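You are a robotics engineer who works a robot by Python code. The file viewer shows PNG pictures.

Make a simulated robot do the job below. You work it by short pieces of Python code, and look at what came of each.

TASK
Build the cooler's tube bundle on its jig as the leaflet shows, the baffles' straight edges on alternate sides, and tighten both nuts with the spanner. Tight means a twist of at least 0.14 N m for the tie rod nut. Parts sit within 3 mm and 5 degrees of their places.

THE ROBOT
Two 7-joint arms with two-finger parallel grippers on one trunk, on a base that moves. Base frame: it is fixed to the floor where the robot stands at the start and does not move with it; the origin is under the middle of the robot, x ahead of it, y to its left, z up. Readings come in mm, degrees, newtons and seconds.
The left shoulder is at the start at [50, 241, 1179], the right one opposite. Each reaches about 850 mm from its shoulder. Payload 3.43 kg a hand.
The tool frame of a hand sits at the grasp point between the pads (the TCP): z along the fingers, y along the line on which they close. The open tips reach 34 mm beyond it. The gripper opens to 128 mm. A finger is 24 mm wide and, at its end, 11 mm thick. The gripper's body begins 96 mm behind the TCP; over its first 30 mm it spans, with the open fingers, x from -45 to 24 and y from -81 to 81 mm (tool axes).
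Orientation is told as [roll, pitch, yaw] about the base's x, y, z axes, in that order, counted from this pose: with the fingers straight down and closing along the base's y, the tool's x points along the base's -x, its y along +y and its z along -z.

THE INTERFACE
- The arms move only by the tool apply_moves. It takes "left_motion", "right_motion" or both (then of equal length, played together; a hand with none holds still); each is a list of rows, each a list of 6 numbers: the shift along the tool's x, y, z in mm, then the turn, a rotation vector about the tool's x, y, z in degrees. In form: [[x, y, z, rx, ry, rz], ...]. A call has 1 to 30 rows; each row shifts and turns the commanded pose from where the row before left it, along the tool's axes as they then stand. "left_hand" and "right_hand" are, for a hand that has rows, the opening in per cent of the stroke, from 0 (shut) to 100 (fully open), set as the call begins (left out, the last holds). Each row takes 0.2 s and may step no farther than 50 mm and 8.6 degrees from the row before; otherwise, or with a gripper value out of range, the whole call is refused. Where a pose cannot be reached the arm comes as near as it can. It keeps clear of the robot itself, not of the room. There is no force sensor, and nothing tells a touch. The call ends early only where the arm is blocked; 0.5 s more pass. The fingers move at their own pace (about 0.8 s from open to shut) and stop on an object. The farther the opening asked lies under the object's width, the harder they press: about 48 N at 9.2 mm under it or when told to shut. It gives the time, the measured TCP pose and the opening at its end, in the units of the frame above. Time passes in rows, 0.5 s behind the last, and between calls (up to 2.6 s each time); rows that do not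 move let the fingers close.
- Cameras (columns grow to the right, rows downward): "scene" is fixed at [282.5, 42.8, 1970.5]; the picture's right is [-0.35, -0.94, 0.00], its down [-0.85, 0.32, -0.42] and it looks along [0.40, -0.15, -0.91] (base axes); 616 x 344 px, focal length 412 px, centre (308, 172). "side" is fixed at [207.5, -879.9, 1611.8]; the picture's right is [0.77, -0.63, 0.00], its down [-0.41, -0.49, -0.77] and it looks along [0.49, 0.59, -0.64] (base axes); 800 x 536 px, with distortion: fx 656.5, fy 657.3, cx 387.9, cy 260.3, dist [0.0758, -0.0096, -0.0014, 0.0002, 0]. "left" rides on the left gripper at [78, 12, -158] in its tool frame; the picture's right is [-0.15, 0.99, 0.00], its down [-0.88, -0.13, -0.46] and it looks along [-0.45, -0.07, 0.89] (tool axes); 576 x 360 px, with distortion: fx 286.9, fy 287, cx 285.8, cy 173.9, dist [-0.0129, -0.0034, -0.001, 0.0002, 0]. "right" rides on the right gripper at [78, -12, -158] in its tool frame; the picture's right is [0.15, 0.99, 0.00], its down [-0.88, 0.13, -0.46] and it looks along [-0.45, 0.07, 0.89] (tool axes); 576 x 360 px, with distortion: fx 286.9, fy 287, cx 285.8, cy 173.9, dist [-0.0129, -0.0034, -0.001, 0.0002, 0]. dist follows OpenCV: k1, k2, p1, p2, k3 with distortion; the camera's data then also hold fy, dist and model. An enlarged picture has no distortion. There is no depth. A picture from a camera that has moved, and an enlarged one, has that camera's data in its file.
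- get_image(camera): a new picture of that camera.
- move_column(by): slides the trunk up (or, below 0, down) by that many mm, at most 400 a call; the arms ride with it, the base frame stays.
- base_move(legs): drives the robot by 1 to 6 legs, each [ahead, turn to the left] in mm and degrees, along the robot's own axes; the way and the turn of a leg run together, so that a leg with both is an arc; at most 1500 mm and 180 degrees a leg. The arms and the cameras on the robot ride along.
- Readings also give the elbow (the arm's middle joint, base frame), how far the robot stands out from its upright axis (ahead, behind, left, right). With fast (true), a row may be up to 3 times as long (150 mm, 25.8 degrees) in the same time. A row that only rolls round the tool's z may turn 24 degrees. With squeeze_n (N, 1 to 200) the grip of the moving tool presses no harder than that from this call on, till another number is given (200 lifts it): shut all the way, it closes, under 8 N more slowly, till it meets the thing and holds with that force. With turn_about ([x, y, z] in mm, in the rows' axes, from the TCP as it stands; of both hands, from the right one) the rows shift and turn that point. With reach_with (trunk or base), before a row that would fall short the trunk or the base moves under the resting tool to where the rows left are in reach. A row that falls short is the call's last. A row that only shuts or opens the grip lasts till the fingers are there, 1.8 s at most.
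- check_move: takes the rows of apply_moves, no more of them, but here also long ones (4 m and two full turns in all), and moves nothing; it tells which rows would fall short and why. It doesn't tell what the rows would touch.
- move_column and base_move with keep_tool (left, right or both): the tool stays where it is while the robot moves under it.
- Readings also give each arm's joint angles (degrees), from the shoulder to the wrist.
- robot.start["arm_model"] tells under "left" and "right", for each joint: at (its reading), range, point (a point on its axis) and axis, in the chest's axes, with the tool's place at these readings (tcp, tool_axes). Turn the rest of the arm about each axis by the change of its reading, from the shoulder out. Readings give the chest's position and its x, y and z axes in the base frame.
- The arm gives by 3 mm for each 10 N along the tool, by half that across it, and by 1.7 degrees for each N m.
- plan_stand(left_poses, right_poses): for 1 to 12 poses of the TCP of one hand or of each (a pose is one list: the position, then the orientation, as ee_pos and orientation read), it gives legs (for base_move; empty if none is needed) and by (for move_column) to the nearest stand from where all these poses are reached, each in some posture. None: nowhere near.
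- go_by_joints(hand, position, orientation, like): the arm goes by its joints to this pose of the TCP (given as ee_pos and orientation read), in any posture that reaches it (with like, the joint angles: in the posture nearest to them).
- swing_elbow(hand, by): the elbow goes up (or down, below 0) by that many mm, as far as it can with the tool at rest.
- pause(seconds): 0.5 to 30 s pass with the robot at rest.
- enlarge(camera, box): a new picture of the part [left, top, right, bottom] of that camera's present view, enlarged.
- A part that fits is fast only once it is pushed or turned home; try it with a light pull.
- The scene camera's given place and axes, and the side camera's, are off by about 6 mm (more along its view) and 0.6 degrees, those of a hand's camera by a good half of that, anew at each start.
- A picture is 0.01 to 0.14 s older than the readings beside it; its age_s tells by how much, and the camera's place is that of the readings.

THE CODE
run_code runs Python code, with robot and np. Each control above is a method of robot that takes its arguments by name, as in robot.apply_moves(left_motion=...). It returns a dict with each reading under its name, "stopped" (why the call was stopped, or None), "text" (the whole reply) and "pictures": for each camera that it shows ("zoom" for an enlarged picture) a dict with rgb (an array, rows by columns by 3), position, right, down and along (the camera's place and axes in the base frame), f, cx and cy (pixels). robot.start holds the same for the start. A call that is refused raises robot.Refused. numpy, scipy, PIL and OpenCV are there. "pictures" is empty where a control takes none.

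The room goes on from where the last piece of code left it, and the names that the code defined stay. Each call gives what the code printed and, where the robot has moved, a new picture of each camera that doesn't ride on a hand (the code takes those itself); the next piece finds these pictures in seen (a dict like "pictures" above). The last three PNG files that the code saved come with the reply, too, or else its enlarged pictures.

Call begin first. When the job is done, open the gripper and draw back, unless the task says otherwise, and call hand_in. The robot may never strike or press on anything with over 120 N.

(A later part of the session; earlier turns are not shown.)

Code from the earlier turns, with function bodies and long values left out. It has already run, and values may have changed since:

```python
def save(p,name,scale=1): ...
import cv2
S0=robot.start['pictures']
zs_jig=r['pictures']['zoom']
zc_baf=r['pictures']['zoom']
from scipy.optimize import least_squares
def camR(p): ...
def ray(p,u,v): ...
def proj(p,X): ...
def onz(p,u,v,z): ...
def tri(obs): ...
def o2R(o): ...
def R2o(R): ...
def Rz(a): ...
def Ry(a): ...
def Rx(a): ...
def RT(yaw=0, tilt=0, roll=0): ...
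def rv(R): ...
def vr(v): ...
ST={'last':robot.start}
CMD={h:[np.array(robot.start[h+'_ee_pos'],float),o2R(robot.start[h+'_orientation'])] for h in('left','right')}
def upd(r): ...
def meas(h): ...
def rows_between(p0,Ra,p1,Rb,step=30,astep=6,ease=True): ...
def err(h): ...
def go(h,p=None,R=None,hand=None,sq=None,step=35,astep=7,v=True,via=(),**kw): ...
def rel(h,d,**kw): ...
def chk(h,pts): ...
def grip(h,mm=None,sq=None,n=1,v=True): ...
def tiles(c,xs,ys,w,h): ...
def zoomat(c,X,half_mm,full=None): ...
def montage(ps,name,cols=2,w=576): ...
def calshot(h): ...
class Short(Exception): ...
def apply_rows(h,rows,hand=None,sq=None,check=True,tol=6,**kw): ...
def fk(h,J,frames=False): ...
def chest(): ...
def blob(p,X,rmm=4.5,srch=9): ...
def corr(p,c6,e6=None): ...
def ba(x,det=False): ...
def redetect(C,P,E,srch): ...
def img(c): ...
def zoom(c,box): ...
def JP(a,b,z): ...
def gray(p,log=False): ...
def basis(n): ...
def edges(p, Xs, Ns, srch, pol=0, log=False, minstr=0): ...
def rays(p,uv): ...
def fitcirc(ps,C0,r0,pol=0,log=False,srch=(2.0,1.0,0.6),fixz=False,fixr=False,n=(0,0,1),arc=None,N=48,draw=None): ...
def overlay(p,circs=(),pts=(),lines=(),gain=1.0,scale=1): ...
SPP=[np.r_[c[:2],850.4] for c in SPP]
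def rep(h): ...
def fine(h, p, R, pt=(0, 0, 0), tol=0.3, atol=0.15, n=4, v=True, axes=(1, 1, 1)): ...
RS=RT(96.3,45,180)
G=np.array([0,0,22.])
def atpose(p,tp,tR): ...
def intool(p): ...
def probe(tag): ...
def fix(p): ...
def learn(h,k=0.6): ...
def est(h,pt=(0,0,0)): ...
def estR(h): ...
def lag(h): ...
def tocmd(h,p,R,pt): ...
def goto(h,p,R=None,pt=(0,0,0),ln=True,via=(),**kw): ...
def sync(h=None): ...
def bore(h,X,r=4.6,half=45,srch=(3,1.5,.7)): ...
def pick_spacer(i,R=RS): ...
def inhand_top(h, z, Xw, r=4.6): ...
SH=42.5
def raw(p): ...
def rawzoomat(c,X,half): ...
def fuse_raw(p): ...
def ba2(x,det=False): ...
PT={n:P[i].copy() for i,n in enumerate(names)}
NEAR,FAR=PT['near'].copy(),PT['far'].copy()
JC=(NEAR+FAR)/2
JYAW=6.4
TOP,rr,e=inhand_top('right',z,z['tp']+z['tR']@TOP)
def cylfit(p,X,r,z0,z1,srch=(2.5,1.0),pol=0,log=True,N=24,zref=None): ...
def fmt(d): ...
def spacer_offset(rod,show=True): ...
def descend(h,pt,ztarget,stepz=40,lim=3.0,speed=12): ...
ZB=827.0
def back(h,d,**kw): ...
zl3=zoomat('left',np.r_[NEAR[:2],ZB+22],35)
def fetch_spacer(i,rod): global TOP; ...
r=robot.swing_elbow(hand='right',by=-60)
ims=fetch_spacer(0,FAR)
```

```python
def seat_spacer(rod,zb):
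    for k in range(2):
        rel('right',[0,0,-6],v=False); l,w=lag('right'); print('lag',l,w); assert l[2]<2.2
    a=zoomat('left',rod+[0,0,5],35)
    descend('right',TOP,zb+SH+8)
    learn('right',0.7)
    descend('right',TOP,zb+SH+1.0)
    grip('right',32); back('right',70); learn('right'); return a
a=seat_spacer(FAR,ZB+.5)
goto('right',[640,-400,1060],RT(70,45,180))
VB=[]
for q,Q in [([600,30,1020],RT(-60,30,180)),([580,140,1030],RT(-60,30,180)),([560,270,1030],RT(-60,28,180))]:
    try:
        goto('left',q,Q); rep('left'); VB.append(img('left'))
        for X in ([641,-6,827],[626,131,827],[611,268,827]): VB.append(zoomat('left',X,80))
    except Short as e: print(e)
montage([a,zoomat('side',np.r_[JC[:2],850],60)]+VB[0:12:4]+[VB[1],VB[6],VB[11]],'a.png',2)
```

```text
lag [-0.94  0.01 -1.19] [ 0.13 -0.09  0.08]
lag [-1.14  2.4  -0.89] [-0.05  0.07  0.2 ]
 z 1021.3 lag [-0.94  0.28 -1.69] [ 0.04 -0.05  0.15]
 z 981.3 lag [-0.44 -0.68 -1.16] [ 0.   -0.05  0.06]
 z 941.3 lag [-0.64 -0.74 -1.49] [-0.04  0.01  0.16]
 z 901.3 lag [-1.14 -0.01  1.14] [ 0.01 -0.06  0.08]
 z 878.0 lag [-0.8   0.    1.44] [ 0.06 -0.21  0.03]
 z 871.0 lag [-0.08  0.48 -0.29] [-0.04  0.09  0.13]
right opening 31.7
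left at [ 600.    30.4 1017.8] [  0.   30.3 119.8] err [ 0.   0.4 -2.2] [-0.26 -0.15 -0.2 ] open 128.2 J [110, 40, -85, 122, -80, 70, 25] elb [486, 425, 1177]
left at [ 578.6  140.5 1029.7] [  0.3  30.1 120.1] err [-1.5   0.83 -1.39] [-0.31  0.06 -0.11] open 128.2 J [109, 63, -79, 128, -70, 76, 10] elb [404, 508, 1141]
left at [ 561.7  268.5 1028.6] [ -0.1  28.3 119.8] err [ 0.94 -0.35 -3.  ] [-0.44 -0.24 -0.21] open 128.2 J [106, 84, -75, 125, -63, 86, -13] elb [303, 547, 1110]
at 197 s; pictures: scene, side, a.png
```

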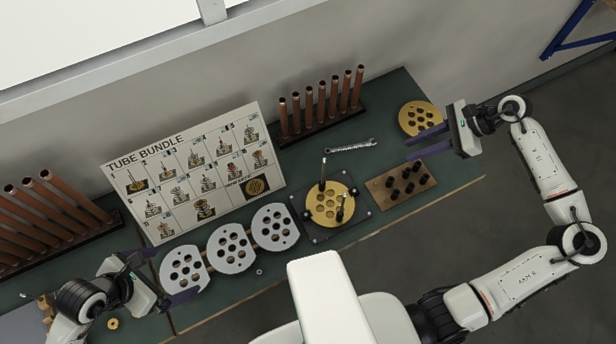

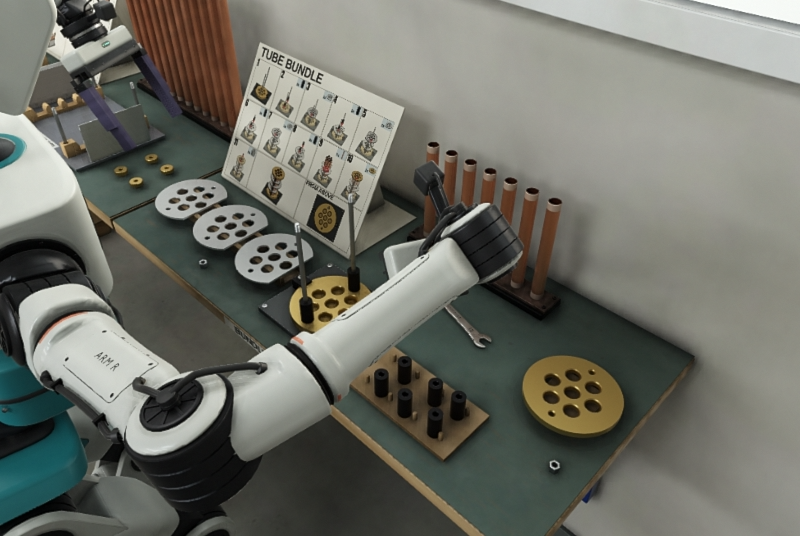

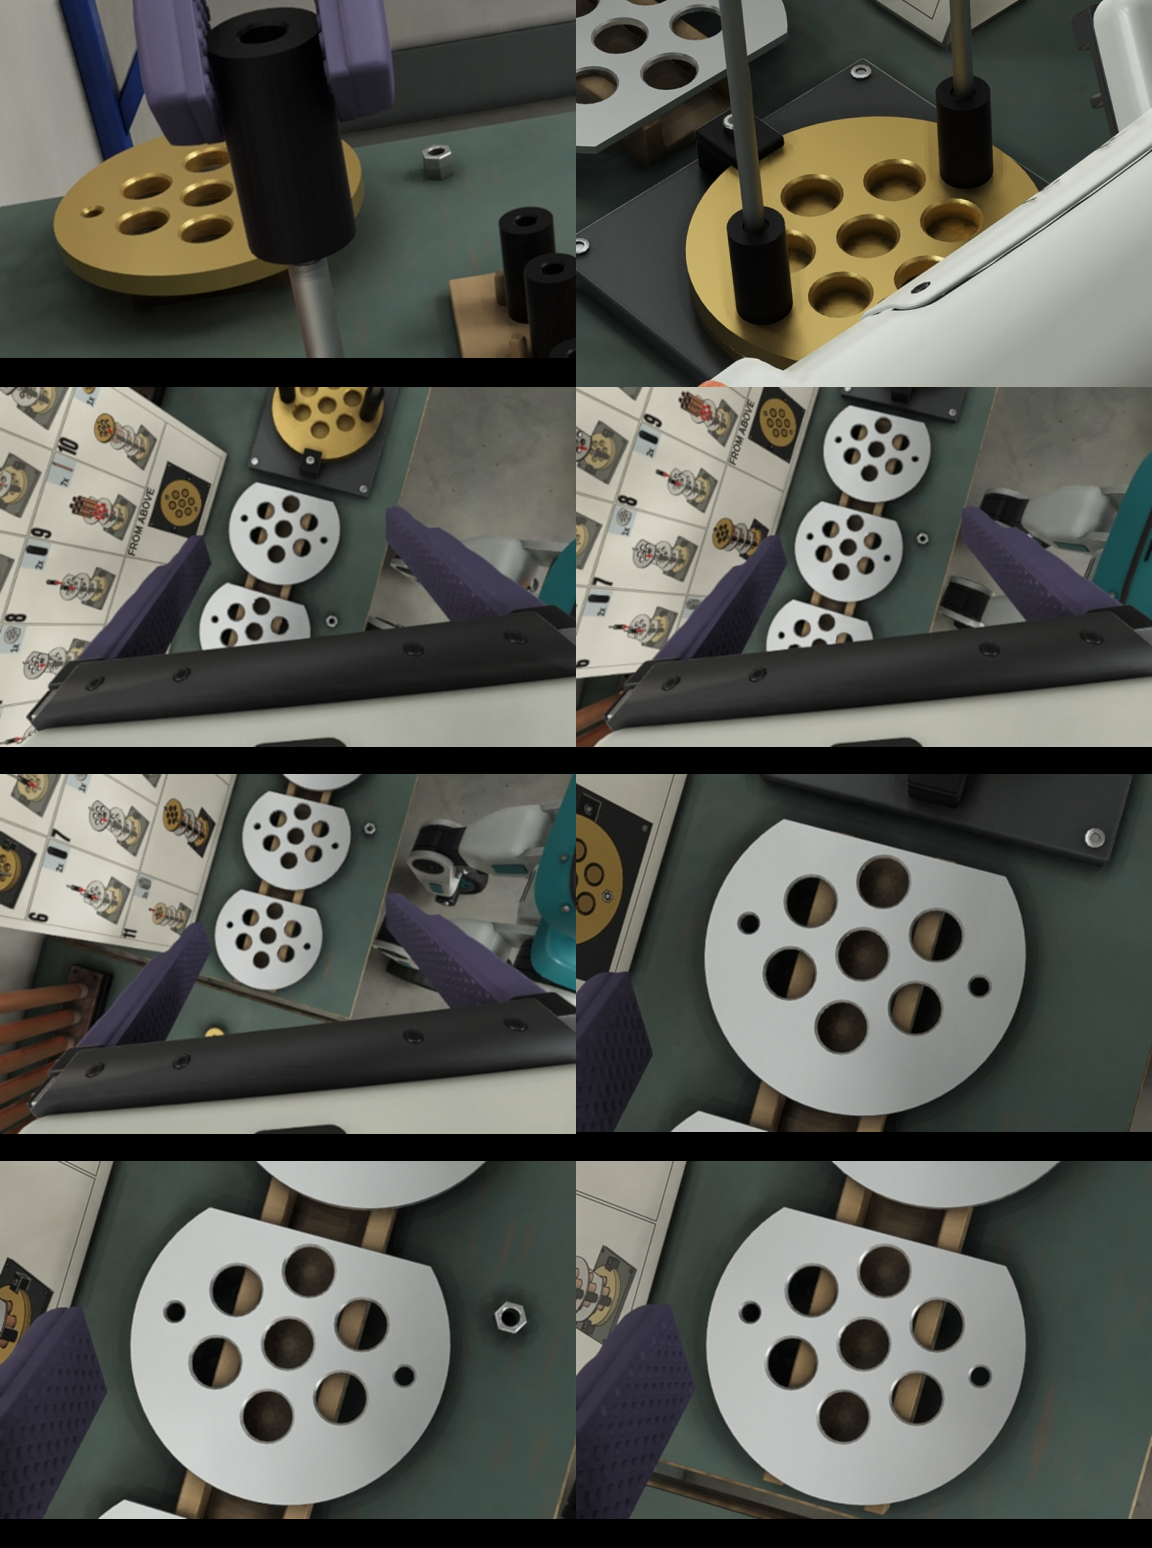

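```python
B0=[np.array(x,float) for x in([641,-6,827],[626,131,827],[611,268,827])]
VS=[[VB[1],VB[5],fix(zc_baf)],[VB[6],VB[10],fix(zc_baf)],[VB[11],fix(zc_baf)]]
BAF=[]
for X,ps in zip(B0,VS):
    c,r,e=fitcirc(ps,X,72.3,pol=-1,srch=(5,2,1),arc=(-30,215),N=90); print('rim',c,r,e)
    hs=[]
    for s in(1,-1):
        h,rr,e=fitcirc(ps[:1],c+Rz(6.4)@[54.2*s,0,0],5,pol=1,srch=(2.5,1.2,.7),fixz=True); hs.append(h); print('  hole',h,rr,e)
    yaw=np.degrees(np.arctan2(*(hs[0]-hs[1])[1::-1])); print('  yaw',yaw,np.linalg.norm(hs[0]-hs[1]),(hs[0]+hs[1])/2)
    print('  centre hole',fitcirc(ps[:1],c,12,pol=1,fixz=True))
    Rb=Rz(yaw); Xs=c+(Rb@np.array([[t,-50.5,0] for t in np.linspace(-45,45,30)]).T).T
    uv,_,_=edges(ps[0],Xs,np.tile(Rb@[0,-1,0],(30,1)),2,pol=-1); Q=np.array([Rb.T@(onz(ps[0],*q,c[2])-c) for q in uv]); print('  flat',np.polyfit(Q[:,0],Q[:,1],1))
    BAF.append((c,yaw))
print('nut',tri([(VB[6],511,1318-1161),(fix(zs_jig),33,220)]))
sd=fix(dict(S0['side'],cam='side')); sc=fix(dict(S0['scene'],cam='scene'))
print('leaflet',[tri([(sd,*a),(sc,*b)]) for a,b in [((261,41),(100,165)),((405,107),(258,100)),((349,258),(286,187))]])
```

```text
rim [642.07  -6.17 823.6 ] 72.54343569978451 0.05504046463236989
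  hole [696.06  -0.1  823.6 ] 5.105384802535457 0.030025339465413303
  hole [588.2  -11.84 823.6 ] 4.4355092183965805 0.0905224268476661
  yaw 6.214368398630692 108.48874062473344 [642.13  -5.97 823.6 ]
  centre hole (array([641.66,  -5.83, 823.6 ]), np.float64(11.43051683263406), 0.09027601412509867)
  flat [  0.   -50.45]
rim [627.16 131.65 821.96] 72.59062700498122 0.12872527612397988
  hole [680.87 138.02 821.96] 5.0674402921015425 0.0486019328266698
  hole [572.43 125.73 821.96] 4.414129693429213 0.07867328308012755
  yaw 6.465982534883817 109.13677600414309 [626.65 131.88 821.96]
  centre hole (array([626.25, 131.87, 821.96]), np.float64(11.493321659220907), 0.10064882338450776)
  flat [  0.   -50.53]
rim [611.61 269.64 821.8 ] 72.69166691911231 0.09886290093795225
  hole [665.14 276.17 821.8 ] 4.5844626521660725 0.1407572891533544
  hole [557.34 263.7  821.8 ] 4.449210227210531 0.09824294517782528
  yaw 6.5992325463830595 108.51428619705894 [611.24 269.93 821.8 ]
  centre hole (array([611.18, 269.81, 821.8 ]), np.float64(11.470475687165568), 0.05361253994219872)
  flat [ -0.   -50.46]
nut (array([538.15,  81.57, 810.51]), [0.83, 0.83])
leaflet [(array([ 864.26,  353.91, 1067.3 ]), [0.58, 0.58]), (array([ 908.38,  -64.  , 1067.61]), [0.39, 0.39]), (array([759.39, -76.63, 803.89]), [3.31, 3.31])]
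at 197 s; pictures: none, as the robot has not moved
```

```python
BAF=[(np.r_[c[:2],822.6],6.4) for c,y in BAF]
goto('left',[600,60,1080],RT(-20,10,180))
r=robot.move_column(by=100,keep_tool='both'); upd(r); sync(); rep('left'); rep('right')
RA=RT(6.4,0,180); RB=RT(6.4,0,0)
chk('left',[([642,-6,950],RA),([642,-6,847],RA),([642,-6,1070],RA),([651,-178,1070],RA),([651,-178,895],RA)])
```

```text
left at [ 598.9   60.8 1081.3] [ -0.1   9.7 160. ] err [ 0.17 -0.21 -0.2 ] [ 0.01  0.01 -0.05] open 128.2 J [115, 28, -93, 113, -75, 86, 64] elb [511, 368, 1308]
right at [ 638.1 -399.6 1058.2] [  -0.4   45.1 -110.1] err [0.43 0.06 0.06] [ 0.07 -0.01 -0.02] open 31.7 J [-18, 96, 19, 91, -42, 75, -73] elb [286, -549, 1218]
left hand would fall short: row 4, 5 (row 4: the arm would meet the robot's body; short by 35.0 mm and 0.0 degrees; no clear posture reaches the last pose from here; it does with the tool turned by [-9.0, -12.0, 0.0] degrees about the base axes; with reach_with the robot looks for a place from which the rows are in reach)
at 202 s; pictures: scene, side
```

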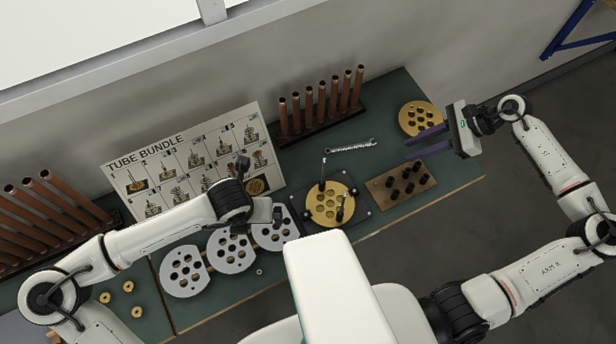

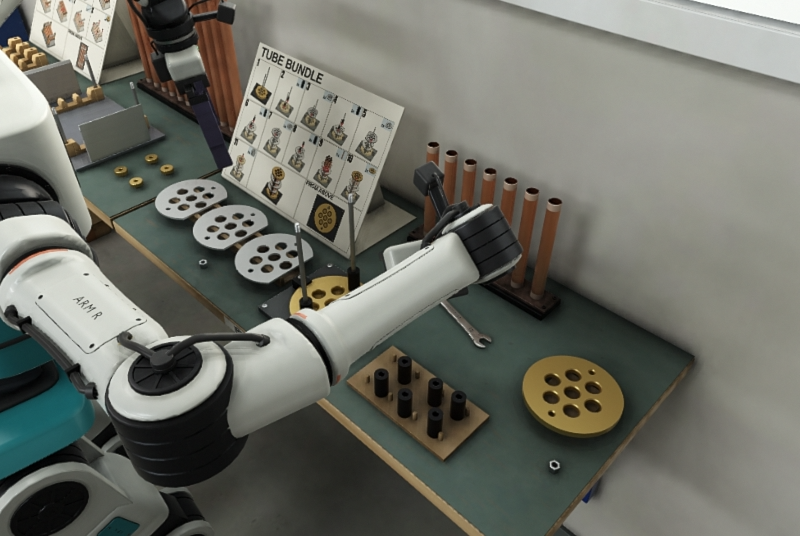

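```python
r=robot.base_move(legs=[[0,-15]]); upd(r); print(r['stopped'],ST['robot x, y, heading'],ST['stands out']); sync(); rep('left'); rep('right')
chk('left',[([642,-6,950],RA),([642,-6,847],RA),([642,-6,1070],RA),([651,-178,1070],RA),([651,-178,895],RA)])
def jigcheck(h,names_=('s1','s2','s3','s4','c1','c2')):
    z=zoomat(h,np.r_[JC[:2],825],115); out=[]
    for n in names_:
        q=blob(z,PT[n],rmm=4.2,srch=5)
        if q is not None: out.append((n,(onz(z,*q,PT[n][2])-PT[n])[:2].round(2).tolist()))
    print(h,'sees jig displaced by',out); return z
z=jigcheck('left'); z2=jigcheck('right'); montage([z,z2],'a.png',2)
```

```text
None [206.4, -2.9, -14.8] [480.0, 280.0, 428.0, 612.0]
left at [ 602.8  -42.  1080.8] [  0.    9.8 145.3] err [-0.03 -0.26 -0.09] [ 0.03  0.01 -0.02] open 128.2 J [115, 28, -93, 113, -75, 86, 64] elb [594, 279, 1304]
right at [ 524.3 -495.6 1058.4] [  -0.1   44.6 -124.6] err [1.27 1.33 0.38] [-0.04  0.03  0.02] open 31.7 J [-17, 96, 18, 91, -42, 75, -73] elb [138, -552, 1216]
every row is in reach
left sees jig displaced by [('s1', [1.41, -1.05]), ('s3', [1.21, -1.2]), ('s4', [1.48, -0.83]), ('c1', [1.41, -1.0])]
right sees jig displaced by [('s2', [0.11, 0.12]), ('s3', [0.36, -0.09]), ('s4', [-0.08, -0.81]), ('c2', [0.31, 0.15])]
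at 203 s; pictures: scene, side, a.png
```

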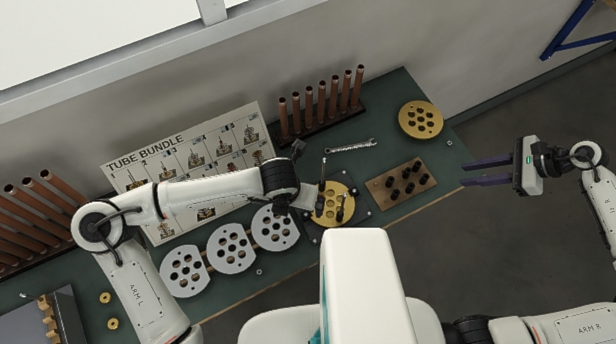

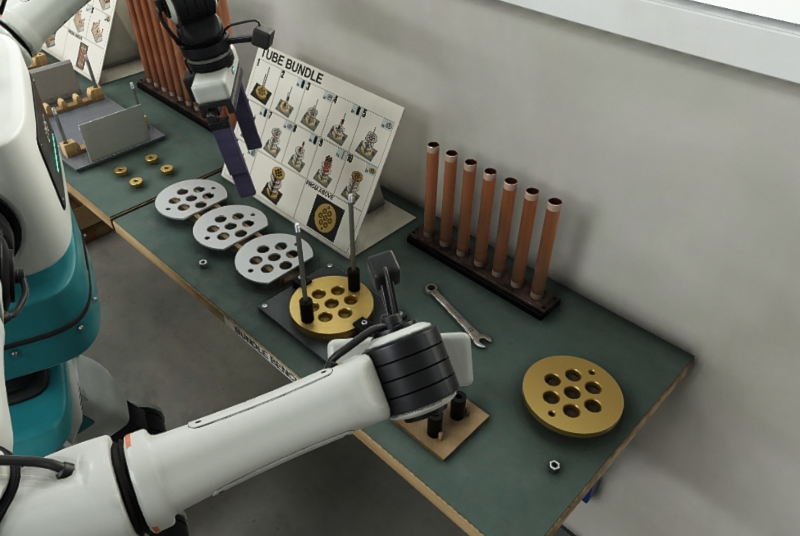

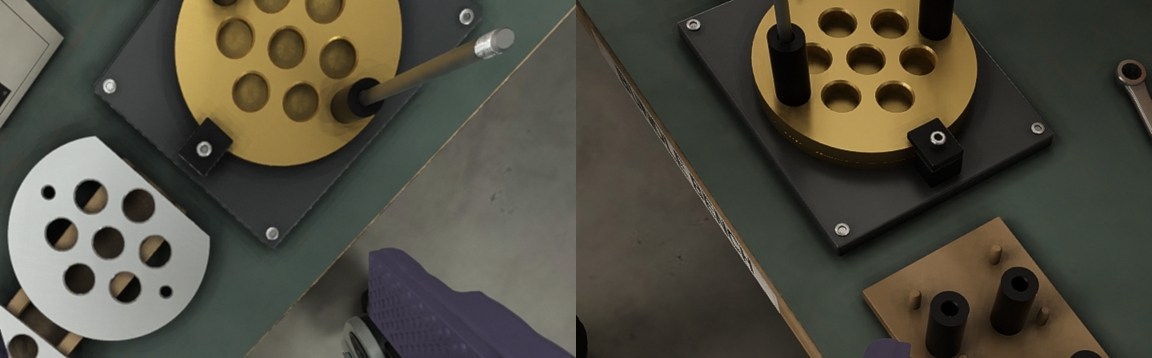

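```python
def circ_pts(c,r,n,a0=0,a1=360,sg=1):
    th=np.radians(np.linspace(a0,a1,n,endpoint=(a1-a0)<360)); D=np.c_[np.cos(th),np.sin(th),0*th]; return np.array([c[0],c[1],0])+r*D,D*sg
HOLES=[(0,0)]+[(34.05*np.cos(np.radians(30+60*a)),34.05*np.sin(np.radians(30+60*a))) for a in range(6)]
def mk(parts): return np.vstack([p[0] for p in parts]),np.vstack([p[1] for p in parts])
# normals point from the metal outward
MB=mk([circ_pts((0,0),72.5,90,-42,222),(np.array([[t,-50.47,0] for t in np.linspace(-48,48,30)]),np.tile([0,-1.,0],(30,1)))]+[circ_pts(c,11.7,16,sg=-1) for c in HOLES]+[circ_pts((s*54.2,0),4.7,12,sg=-1) for s in(1,-1)])
def fitplanar(ps,M,c0,R0_,srch=(4,2,1),sig=(50,50,50,.01,.01,20),pol=-1,mask=None):
    c=np.array(c0,float); R=R0_.copy(); tot=np.zeros(6); sig=np.array(sig,float)
    for s in srch:
        dat=[]
        for p in ps:
            Xs=c+M[0]@R.T; Ns=M[1]@R.T; uv,idx,st=edges(p,Xs,Ns,s,pol)
            keep=st>0.3*np.percentile(st,70); uv,idx=uv[keep],idx[keep]
            T=np.cross(Ns[idx],R[:,2]); t=proj(p,Xs[idx]+T*.5)-proj(p,Xs[idx]); n=np.c_[t[:,1],-t[:,0]]; n/=np.linalg.norm(n,axis=1)[:,None]
            dat.append((p,uv,idx,n))
        def f(x):
            Q=vr(x[3:])@R; o=[((proj(p,c+x[:3]+M[0][idx]@Q.T)-uv)*n).sum(1)/(0.25*p['f']/np.linalg.norm(c-p['position'])+.2) for p,uv,idx,n in dat]
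            e=np.concatenate(o); e=np.sign(e)*np.sqrt(np.log1p(e*e))
            return np.r_[e*0.5,(tot+x)/sig]
        so=least_squares(f,np.zeros(6)); x=so.x; tot+=x; c=c+x[:3]; R=vr(x[3:])@R
    return c,R,(round(float(np.median(np.abs(so.fun[:-6]))),2),len(so.fun)-6)
def yawof(R): return np.degrees(np.arctan2(R[1,0],R[0,0]))
def showM(p,M,c,R,gain=1.2,scale=1):
    im=overlay(p,gain=gain,scale=scale)
    for q in np.round(((proj(p,c+M[0]@R.T)+.5)*scale-.5)*16).astype(int): cv2.circle(im,(int(q[0]),int(q[1])),14,(255,0,0),-1,cv2.LINE_AA,4)
    return im
def baffle_hover(i,roll):
    c,yaw=BAF[i]; sx=1 if roll else -1
    def tgt(c,yaw,dz): return c+Rz(yaw)@[3*sx,11.0,0]+[0,0,34+dz],RT(yaw,0,roll)
    goto('left',*tgt(c,yaw,50),hand=100)
    goto('left',*tgt(c,yaw,8))
    for k in range(4):
        z=zoomat('left',c,85); c2,R2,q=fitplanar([z],MB,c,Rz(yaw),sig=(50,50,1.5,.01,.01,20))
        p,R=tgt(c2,yawof(R2),8); d=p-z['tp']; w=rv(R@z['tR'].T); print('baffle',c2,round(yawof(R2),2),q,'move',d,w)
        if np.linalg.norm(d[:2])<0.6 and abs(w[2])<.4: break
        go('left',CMD['left'][0]+0.8*d*[1,1,0],Rz(w[2]*.8)@CMD['left'][1],v=False)
    return z,c2,R2,d
z,c2,R2,d=baffle_hover(0,180)
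montage([showM(z,MB,c2,R2),img('left'),zoomat('side',c2+[0,-50,10],50),zoomat('side',c2+[0,70,10],50)],'a.png',2,w=720)
```

```text
baffle [641.81  -4.91 824.93] 6.52 (0.21, 245) move [0.31 1.61 2.99] [-0.21  0.1   0.28]
baffle [641.61  -6.06 824.88] 6.46 (0.18, 245) move [-0.03  0.37  3.  ] [-0.21  0.04 -0.21]
at 207 s; pictures: scene, side, a.png
```

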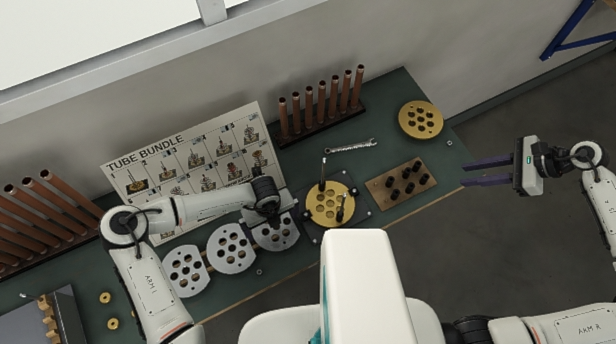

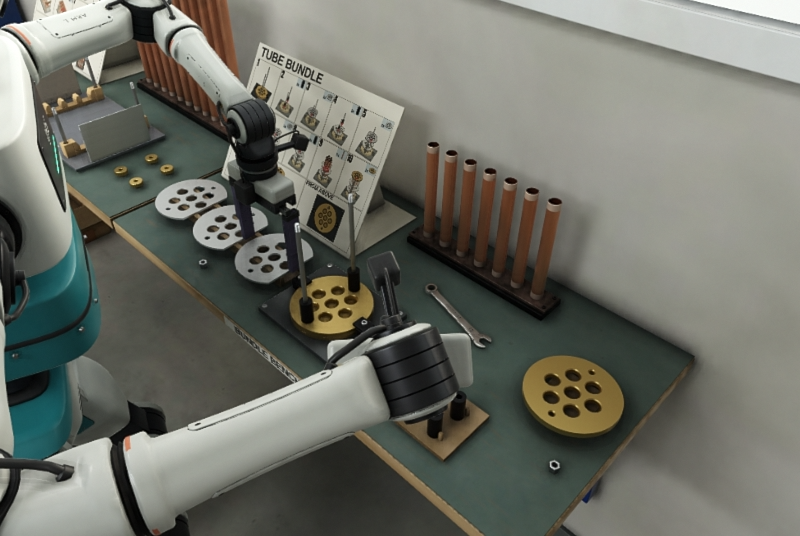

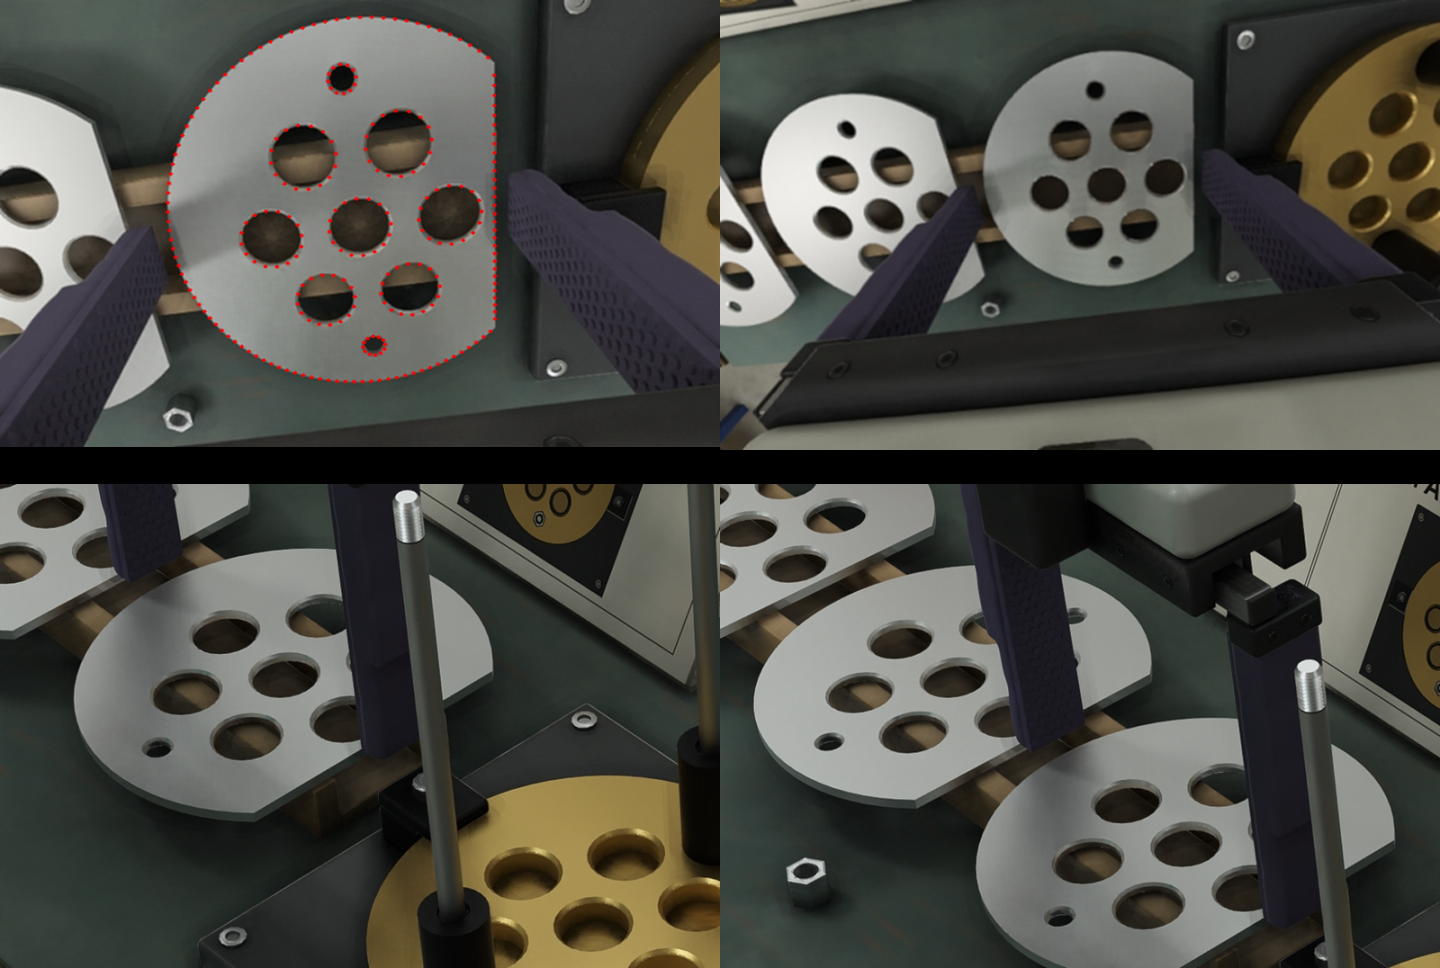

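```python
BAF=[(np.r_[c[:2],824.3],6.4) for c,y in BAF]
def baffle_take(c2,R2):
    global BT,BR
    rel('left',[0,0,824.3-10-(est('left')[2]-34)],step=6,v=False); l=lag('left'); print('lag',*l); assert l[0][2]<2.5
    za=zoomat('left',c2,85)
    grip('left',0,sq=45); assert 118<ST['left_opening']<125
    zb=zoomat('left',c2,85); c3,R3,q=fitplanar([zb],MB,c2,R2,sig=(50,50,1.5,.01,.01,20)); BT=zb['tR'].T@(c3-zb['tp']); BR=zb['tR'].T@R3; print('in tool',BT,q)
    rel('left',[0,0,15],step=6,v=False); rel('left',[0,0,45],v=False); learn('left')
    zc=zoomat('left',est('left',BT),85); c4,R4,q=fitplanar([zc],MB,zc['tp']+zc['tR']@BT,zc['tR']@BR,sig=(50,50,3,3,3,20)); BT=zc['tR'].T@(c4-zc['tp']); BR=zc['tR'].T@R4
    print('lifted: in tool',BT,'world rot',rv(R4),q)
    return [za,zb,showM(zc,MB,c4,R4),zoomat('side',c4,70)]
montage(baffle_take(c2,R2),'a.png',2,w=720)
```

```text
lag [-0.35 -0.66  1.74] [0.03 0.03 0.15]
left opening 121.3
in tool [-3.35 10.63 24.72] (0.17, 229)
lifted: in tool [-3.24 10.45 25.22] world rot [-0.43  0.7   6.54] (0.28, 227)
at 212 s; pictures: scene, side, a.png
```

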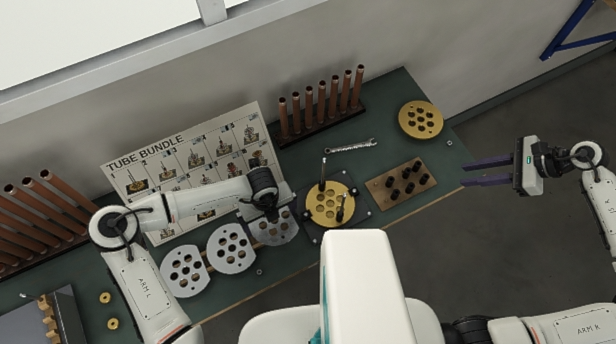

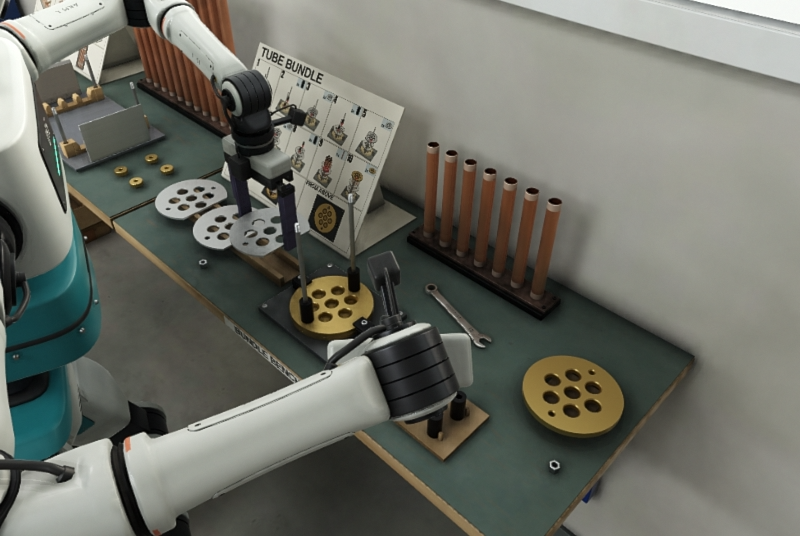

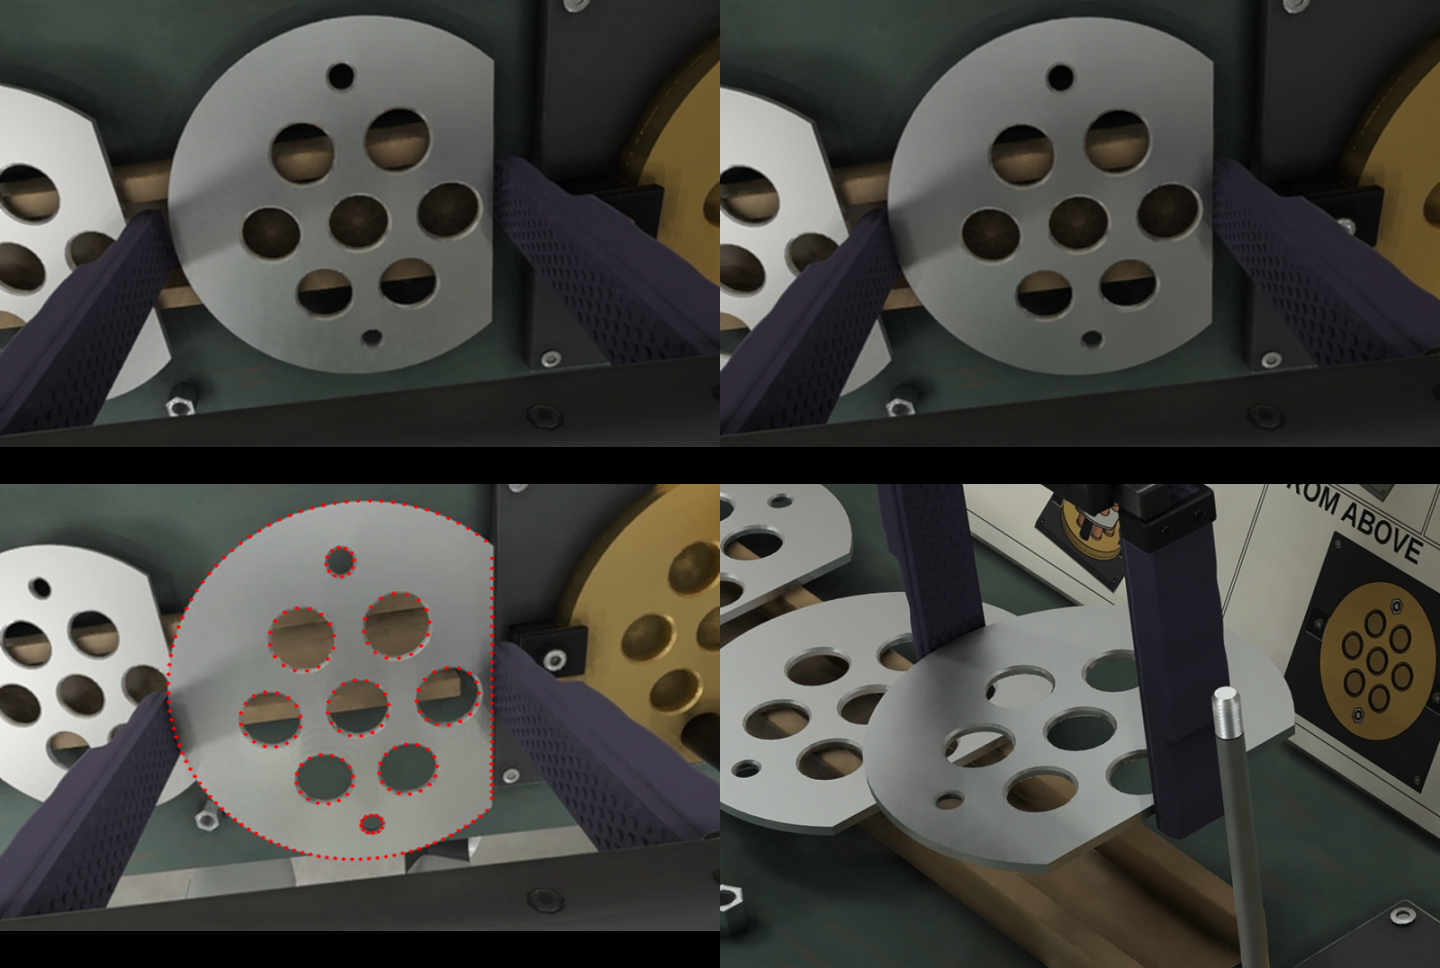

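```python
BT=np.array([-3.35,10.6,24.7]); BR=RT(0,0,180).T@Rz(0.0)
zc=zoomat('left',est('left',BT),85); c4,R4,q=fitplanar([zc],MB,zc['tp']+zc['tR']@BT,zc['tR']@BR,sig=(50,50,.3,.01,.01,20)); BT=zc['tR'].T@(c4-zc['tp']); BR=zc['tR'].T@R4; print(BT,rv(RT(0,0,180)@BR),q)
def baffle_over(byaw):
    Rw=Rz(byaw)@BR.T; p=est('left',BT)
    goto('left',np.r_[JC[:2],1060],Rw,BT,via=[(np.r_[p[:2],1060],estR('left'))])
    goto('left',np.r_[JC[:2],1040],Rw,BT)
    goto('left',np.r_[JC[:2],1032],Rw,BT)
def baffle_look():
    f=img('left'); c=f['tp']+f['tR']@BT; R=f['tR']@BR; ims=[]
    for rod in (FAR,NEAR):
        z=zoomat('left',rod+[0,0,4],15,f); ims.append(overlay(z,[(rod,3)]))
    for rod in (FAR,NEAR):
        z=zoomat('side',rod+[0,0,4],15); ims.append(z)
    print('baffle centre - jig',c-JC,'yaw',yawof(R)); return ims
baffle_over(JYAW); rep('left')
goto('right',[620,-400,960],RT(80,92,180))
ims=baffle_look(); ims.append(zoomat('right',JC,50)); ims.append(zoomat('right',JC+[0,0,130],130))
montage(ims,'a.png',2,w=720)
```

```text
[-3.24 10.56 24.79] [-0.   -0.   -0.19] (0.31, 222)
left at [ 654.8 -168.2 1055.4] [   0.    -0.3 -173.3] err [ 0.22 -0.08 -2.28] [0.13 0.32 0.21] open 121.3 J [109, 0, -97, 68, -70, 90, 88] elb [592, 126, 1283]
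Traceback (most recent call last):
  File "code36", line 17, in <module>
    goto('right',[620,-400,960],RT(80,92,180))
    ~~~~^^^^^^^^^^^^^^^^^^^^^^^^^^^^^^^^^^^^^^
  File "code20", line 25, in goto
    r=go(h,*tocmd(h,p,R,pt),via=[tocmd(h,a,R if b is None else b,pt) for a,b in via],**kw)
  File "code7", line 58, in go
    r=apply_rows(h,rows,hand,sq,**kw)
  File "code12", line 9, in apply_rows
    if not t.startswith('every row is in reach'): raise Short(t)
                                                  ^^^^^^^^^^^^^^
Short: right hand would fall short: row 7, 8, 9, 10, 11 (row 7: joint 1 at its end (1 is at the shoulder); short by 5.0 mm and 2.0 degrees; another posture of the arm reaches the last pose; with reach_with the robot looks for a place from which the rows are in reach)
at 217 s; pictures: scene, side, 659_zoom.png
```

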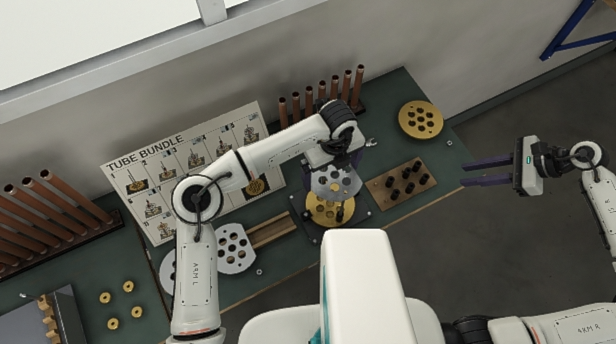

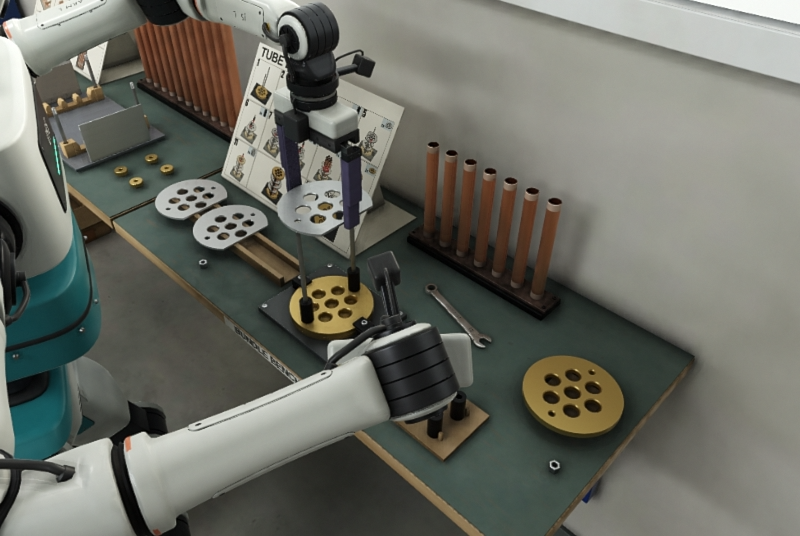

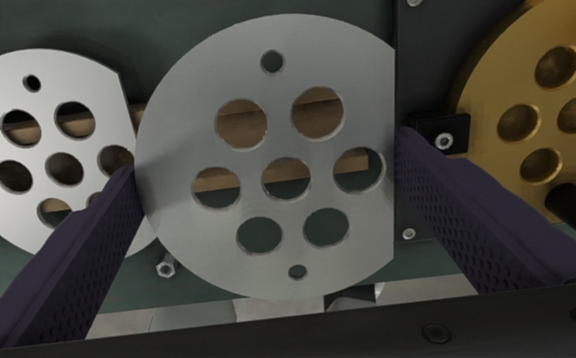

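```python
try: goto('right',[560,-400,985],RT(55,88,180)); rep('right')
except Short as e: print(e)
ims=baffle_look(); ims.append(zoomat('right',JC,50)); ims.append(zoomat('right',JC+[0,0,130],110))
montage(ims,'a.png',2,w=720)
```

```text
right at [ 560.2 -398.3  984.3] [   8.5   88.  -116.6] err [ 0.2  1.7 -0.7] [-0.15 -0.25 -0.09] open 31.7 J [-68, 109, 22, 90, 32, 68, -141] elb [217, -554, 1208]
baffle centre - jig [ 1.2  -1.31  5.62] yaw 6.452377341560214
at 219 s; pictures: scene, side, a.png
```

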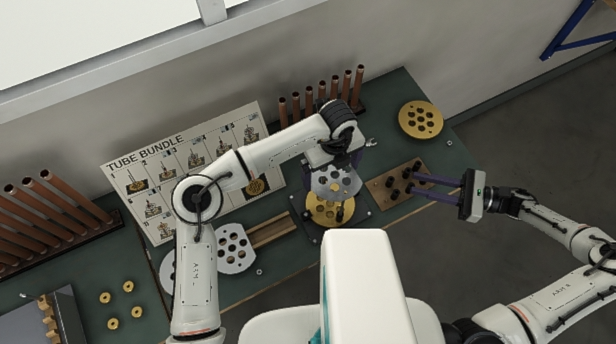

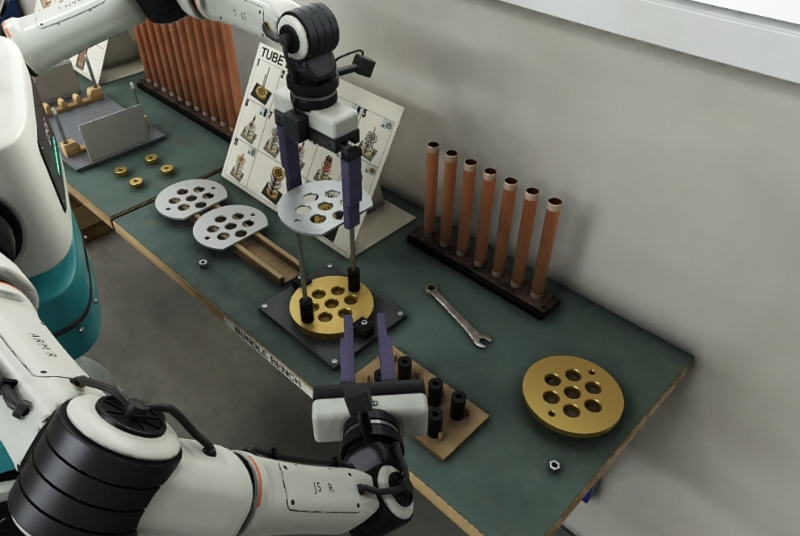

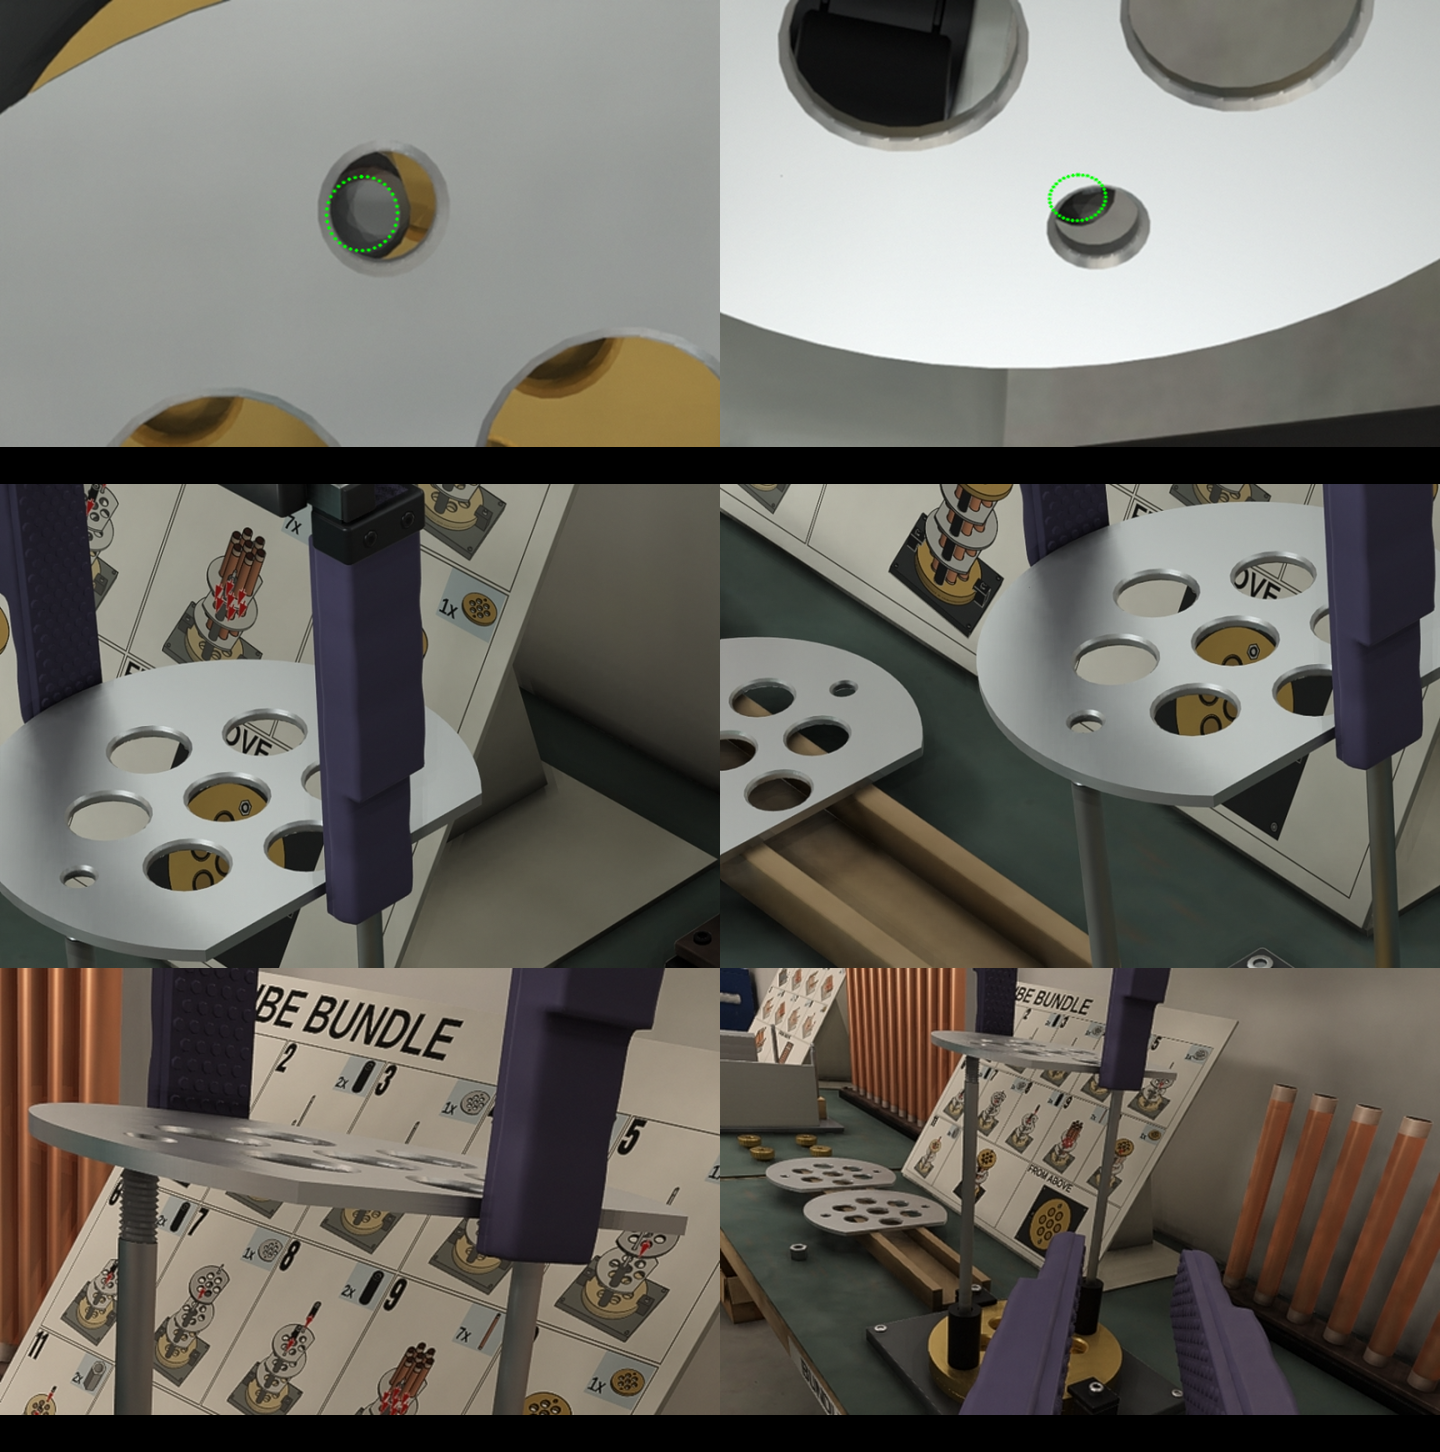

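```python
rel('left',[-0.9,1.0,0],v=False)
ims=baffle_look()[:2]
for k in range(3):
    rel('left',[0,0,-3.5],v=False); l,w=lag('left'); print('lag',l,w)
    if l[2]>2.5: break
ims+=baffle_look()[:2]; ims.append(zoomat('right',JC,50)); ims.append(zoomat('right',est('left')+[0,0,110],70))
montage(ims,'a.png',2,w=600)
```

```text
baffle centre - jig [-0.5  -0.21  6.8 ] yaw 6.522184384158052
lag [-0.62 -0.36  0.66] [-0.03  0.1   0.03]
lag [ 0.01 -0.7   1.06] [0.03 0.1  0.07]
lag [-0.07 -0.97  1.56] [-0.01  0.17  0.01]
baffle centre - jig [-0.42 -0.71 -3.05] yaw 6.456405820445217
at 221 s; pictures: scene, side, a.png
```

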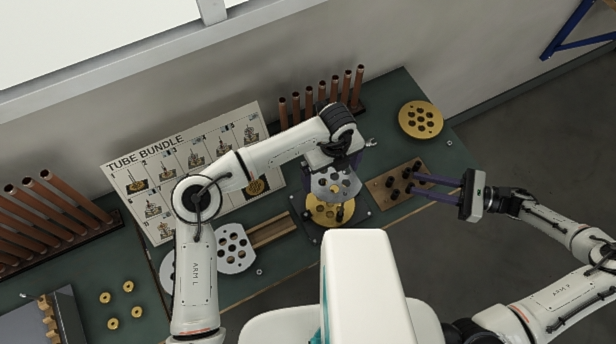

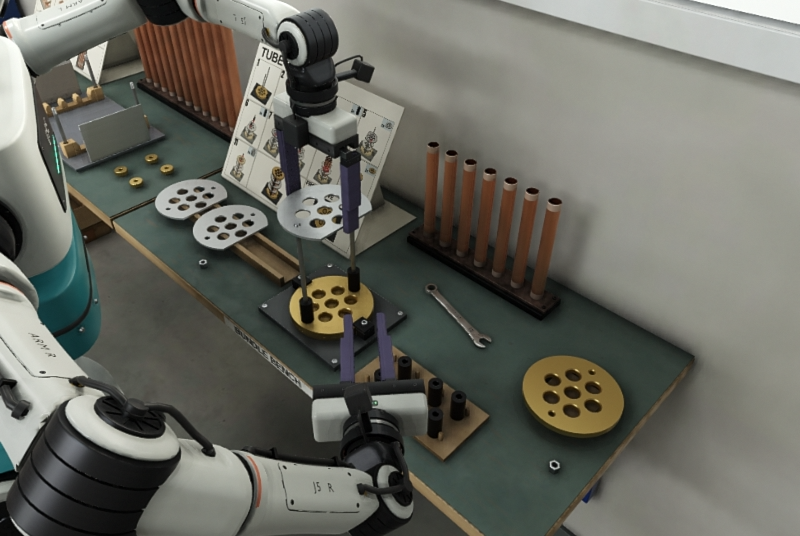

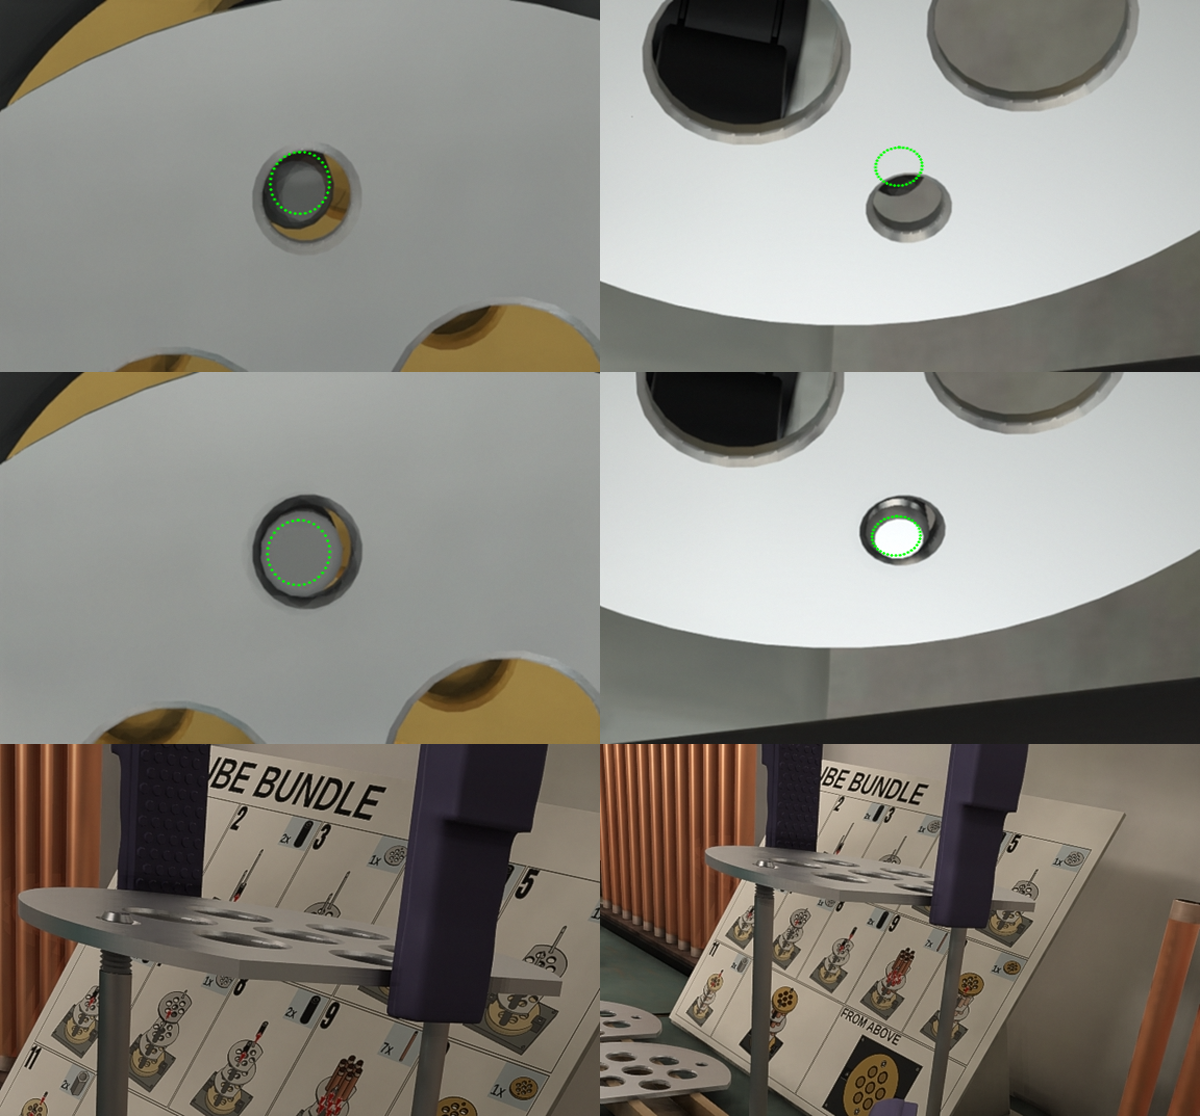

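```python
rel('left',[0,0.5,0],v=False); learn('left',0.6)
def descend2(h,pt,ztarget,xy,stepz=25,lim=3.0,speed=8):
    while True:
        dz=ztarget-est(h,pt)[2]
        if dz>-0.2: break
        rel(h,[0,0,max(dz,-stepz)],step=speed,v=False); l,w=lag(h); print(' z %.1f lag'%est(h,pt)[2],l,w)
        if l[2]>lim: raise RuntimeError('jam')
descend2('left',BT,912,None)
goto('right',[640,-400,975],RT(88,85,180)) if robot.check_move(right_motion=[[0,0,0,0,0,0]]) and False else None
f=img('left'); z=zoomat('left',est('left',BT),85); c4,R4,q=fitplanar([z],MB,z['tp']+z['tR']@BT,z['tR']@BR,sig=(50,50,3,3,3,20)); print(z['tR'].T@(c4-z['tp']),rv(R4))
montage([zoomat('right',JC+[0,0,10],70),zoomat('side',JC+[0,0,0],80),z,zoomat('scene',JC,60)],'a.png',2,w=720)
```

```text
z 996.5 lag [-0.41  0.27  1.92] [ 0.04 -0.11  0.07]
 z 971.5 lag [-0.32  1.94  0.85] [0.02 0.01 0.06]
 z 946.5 lag [-0.34  1.85  0.99] [-0.12 -0.38  0.07]
 z 921.5 lag [-0.83 -0.37  2.53] [-0.18 -0.31  0.11]
 z 912.0 lag [-1.14  0.25  1.97] [-0.18 -0.41  0.08]
[-3.19 10.61 25.01] [-0.6   0.36  6.22]
at 229 s; pictures: scene, side, a.png
```

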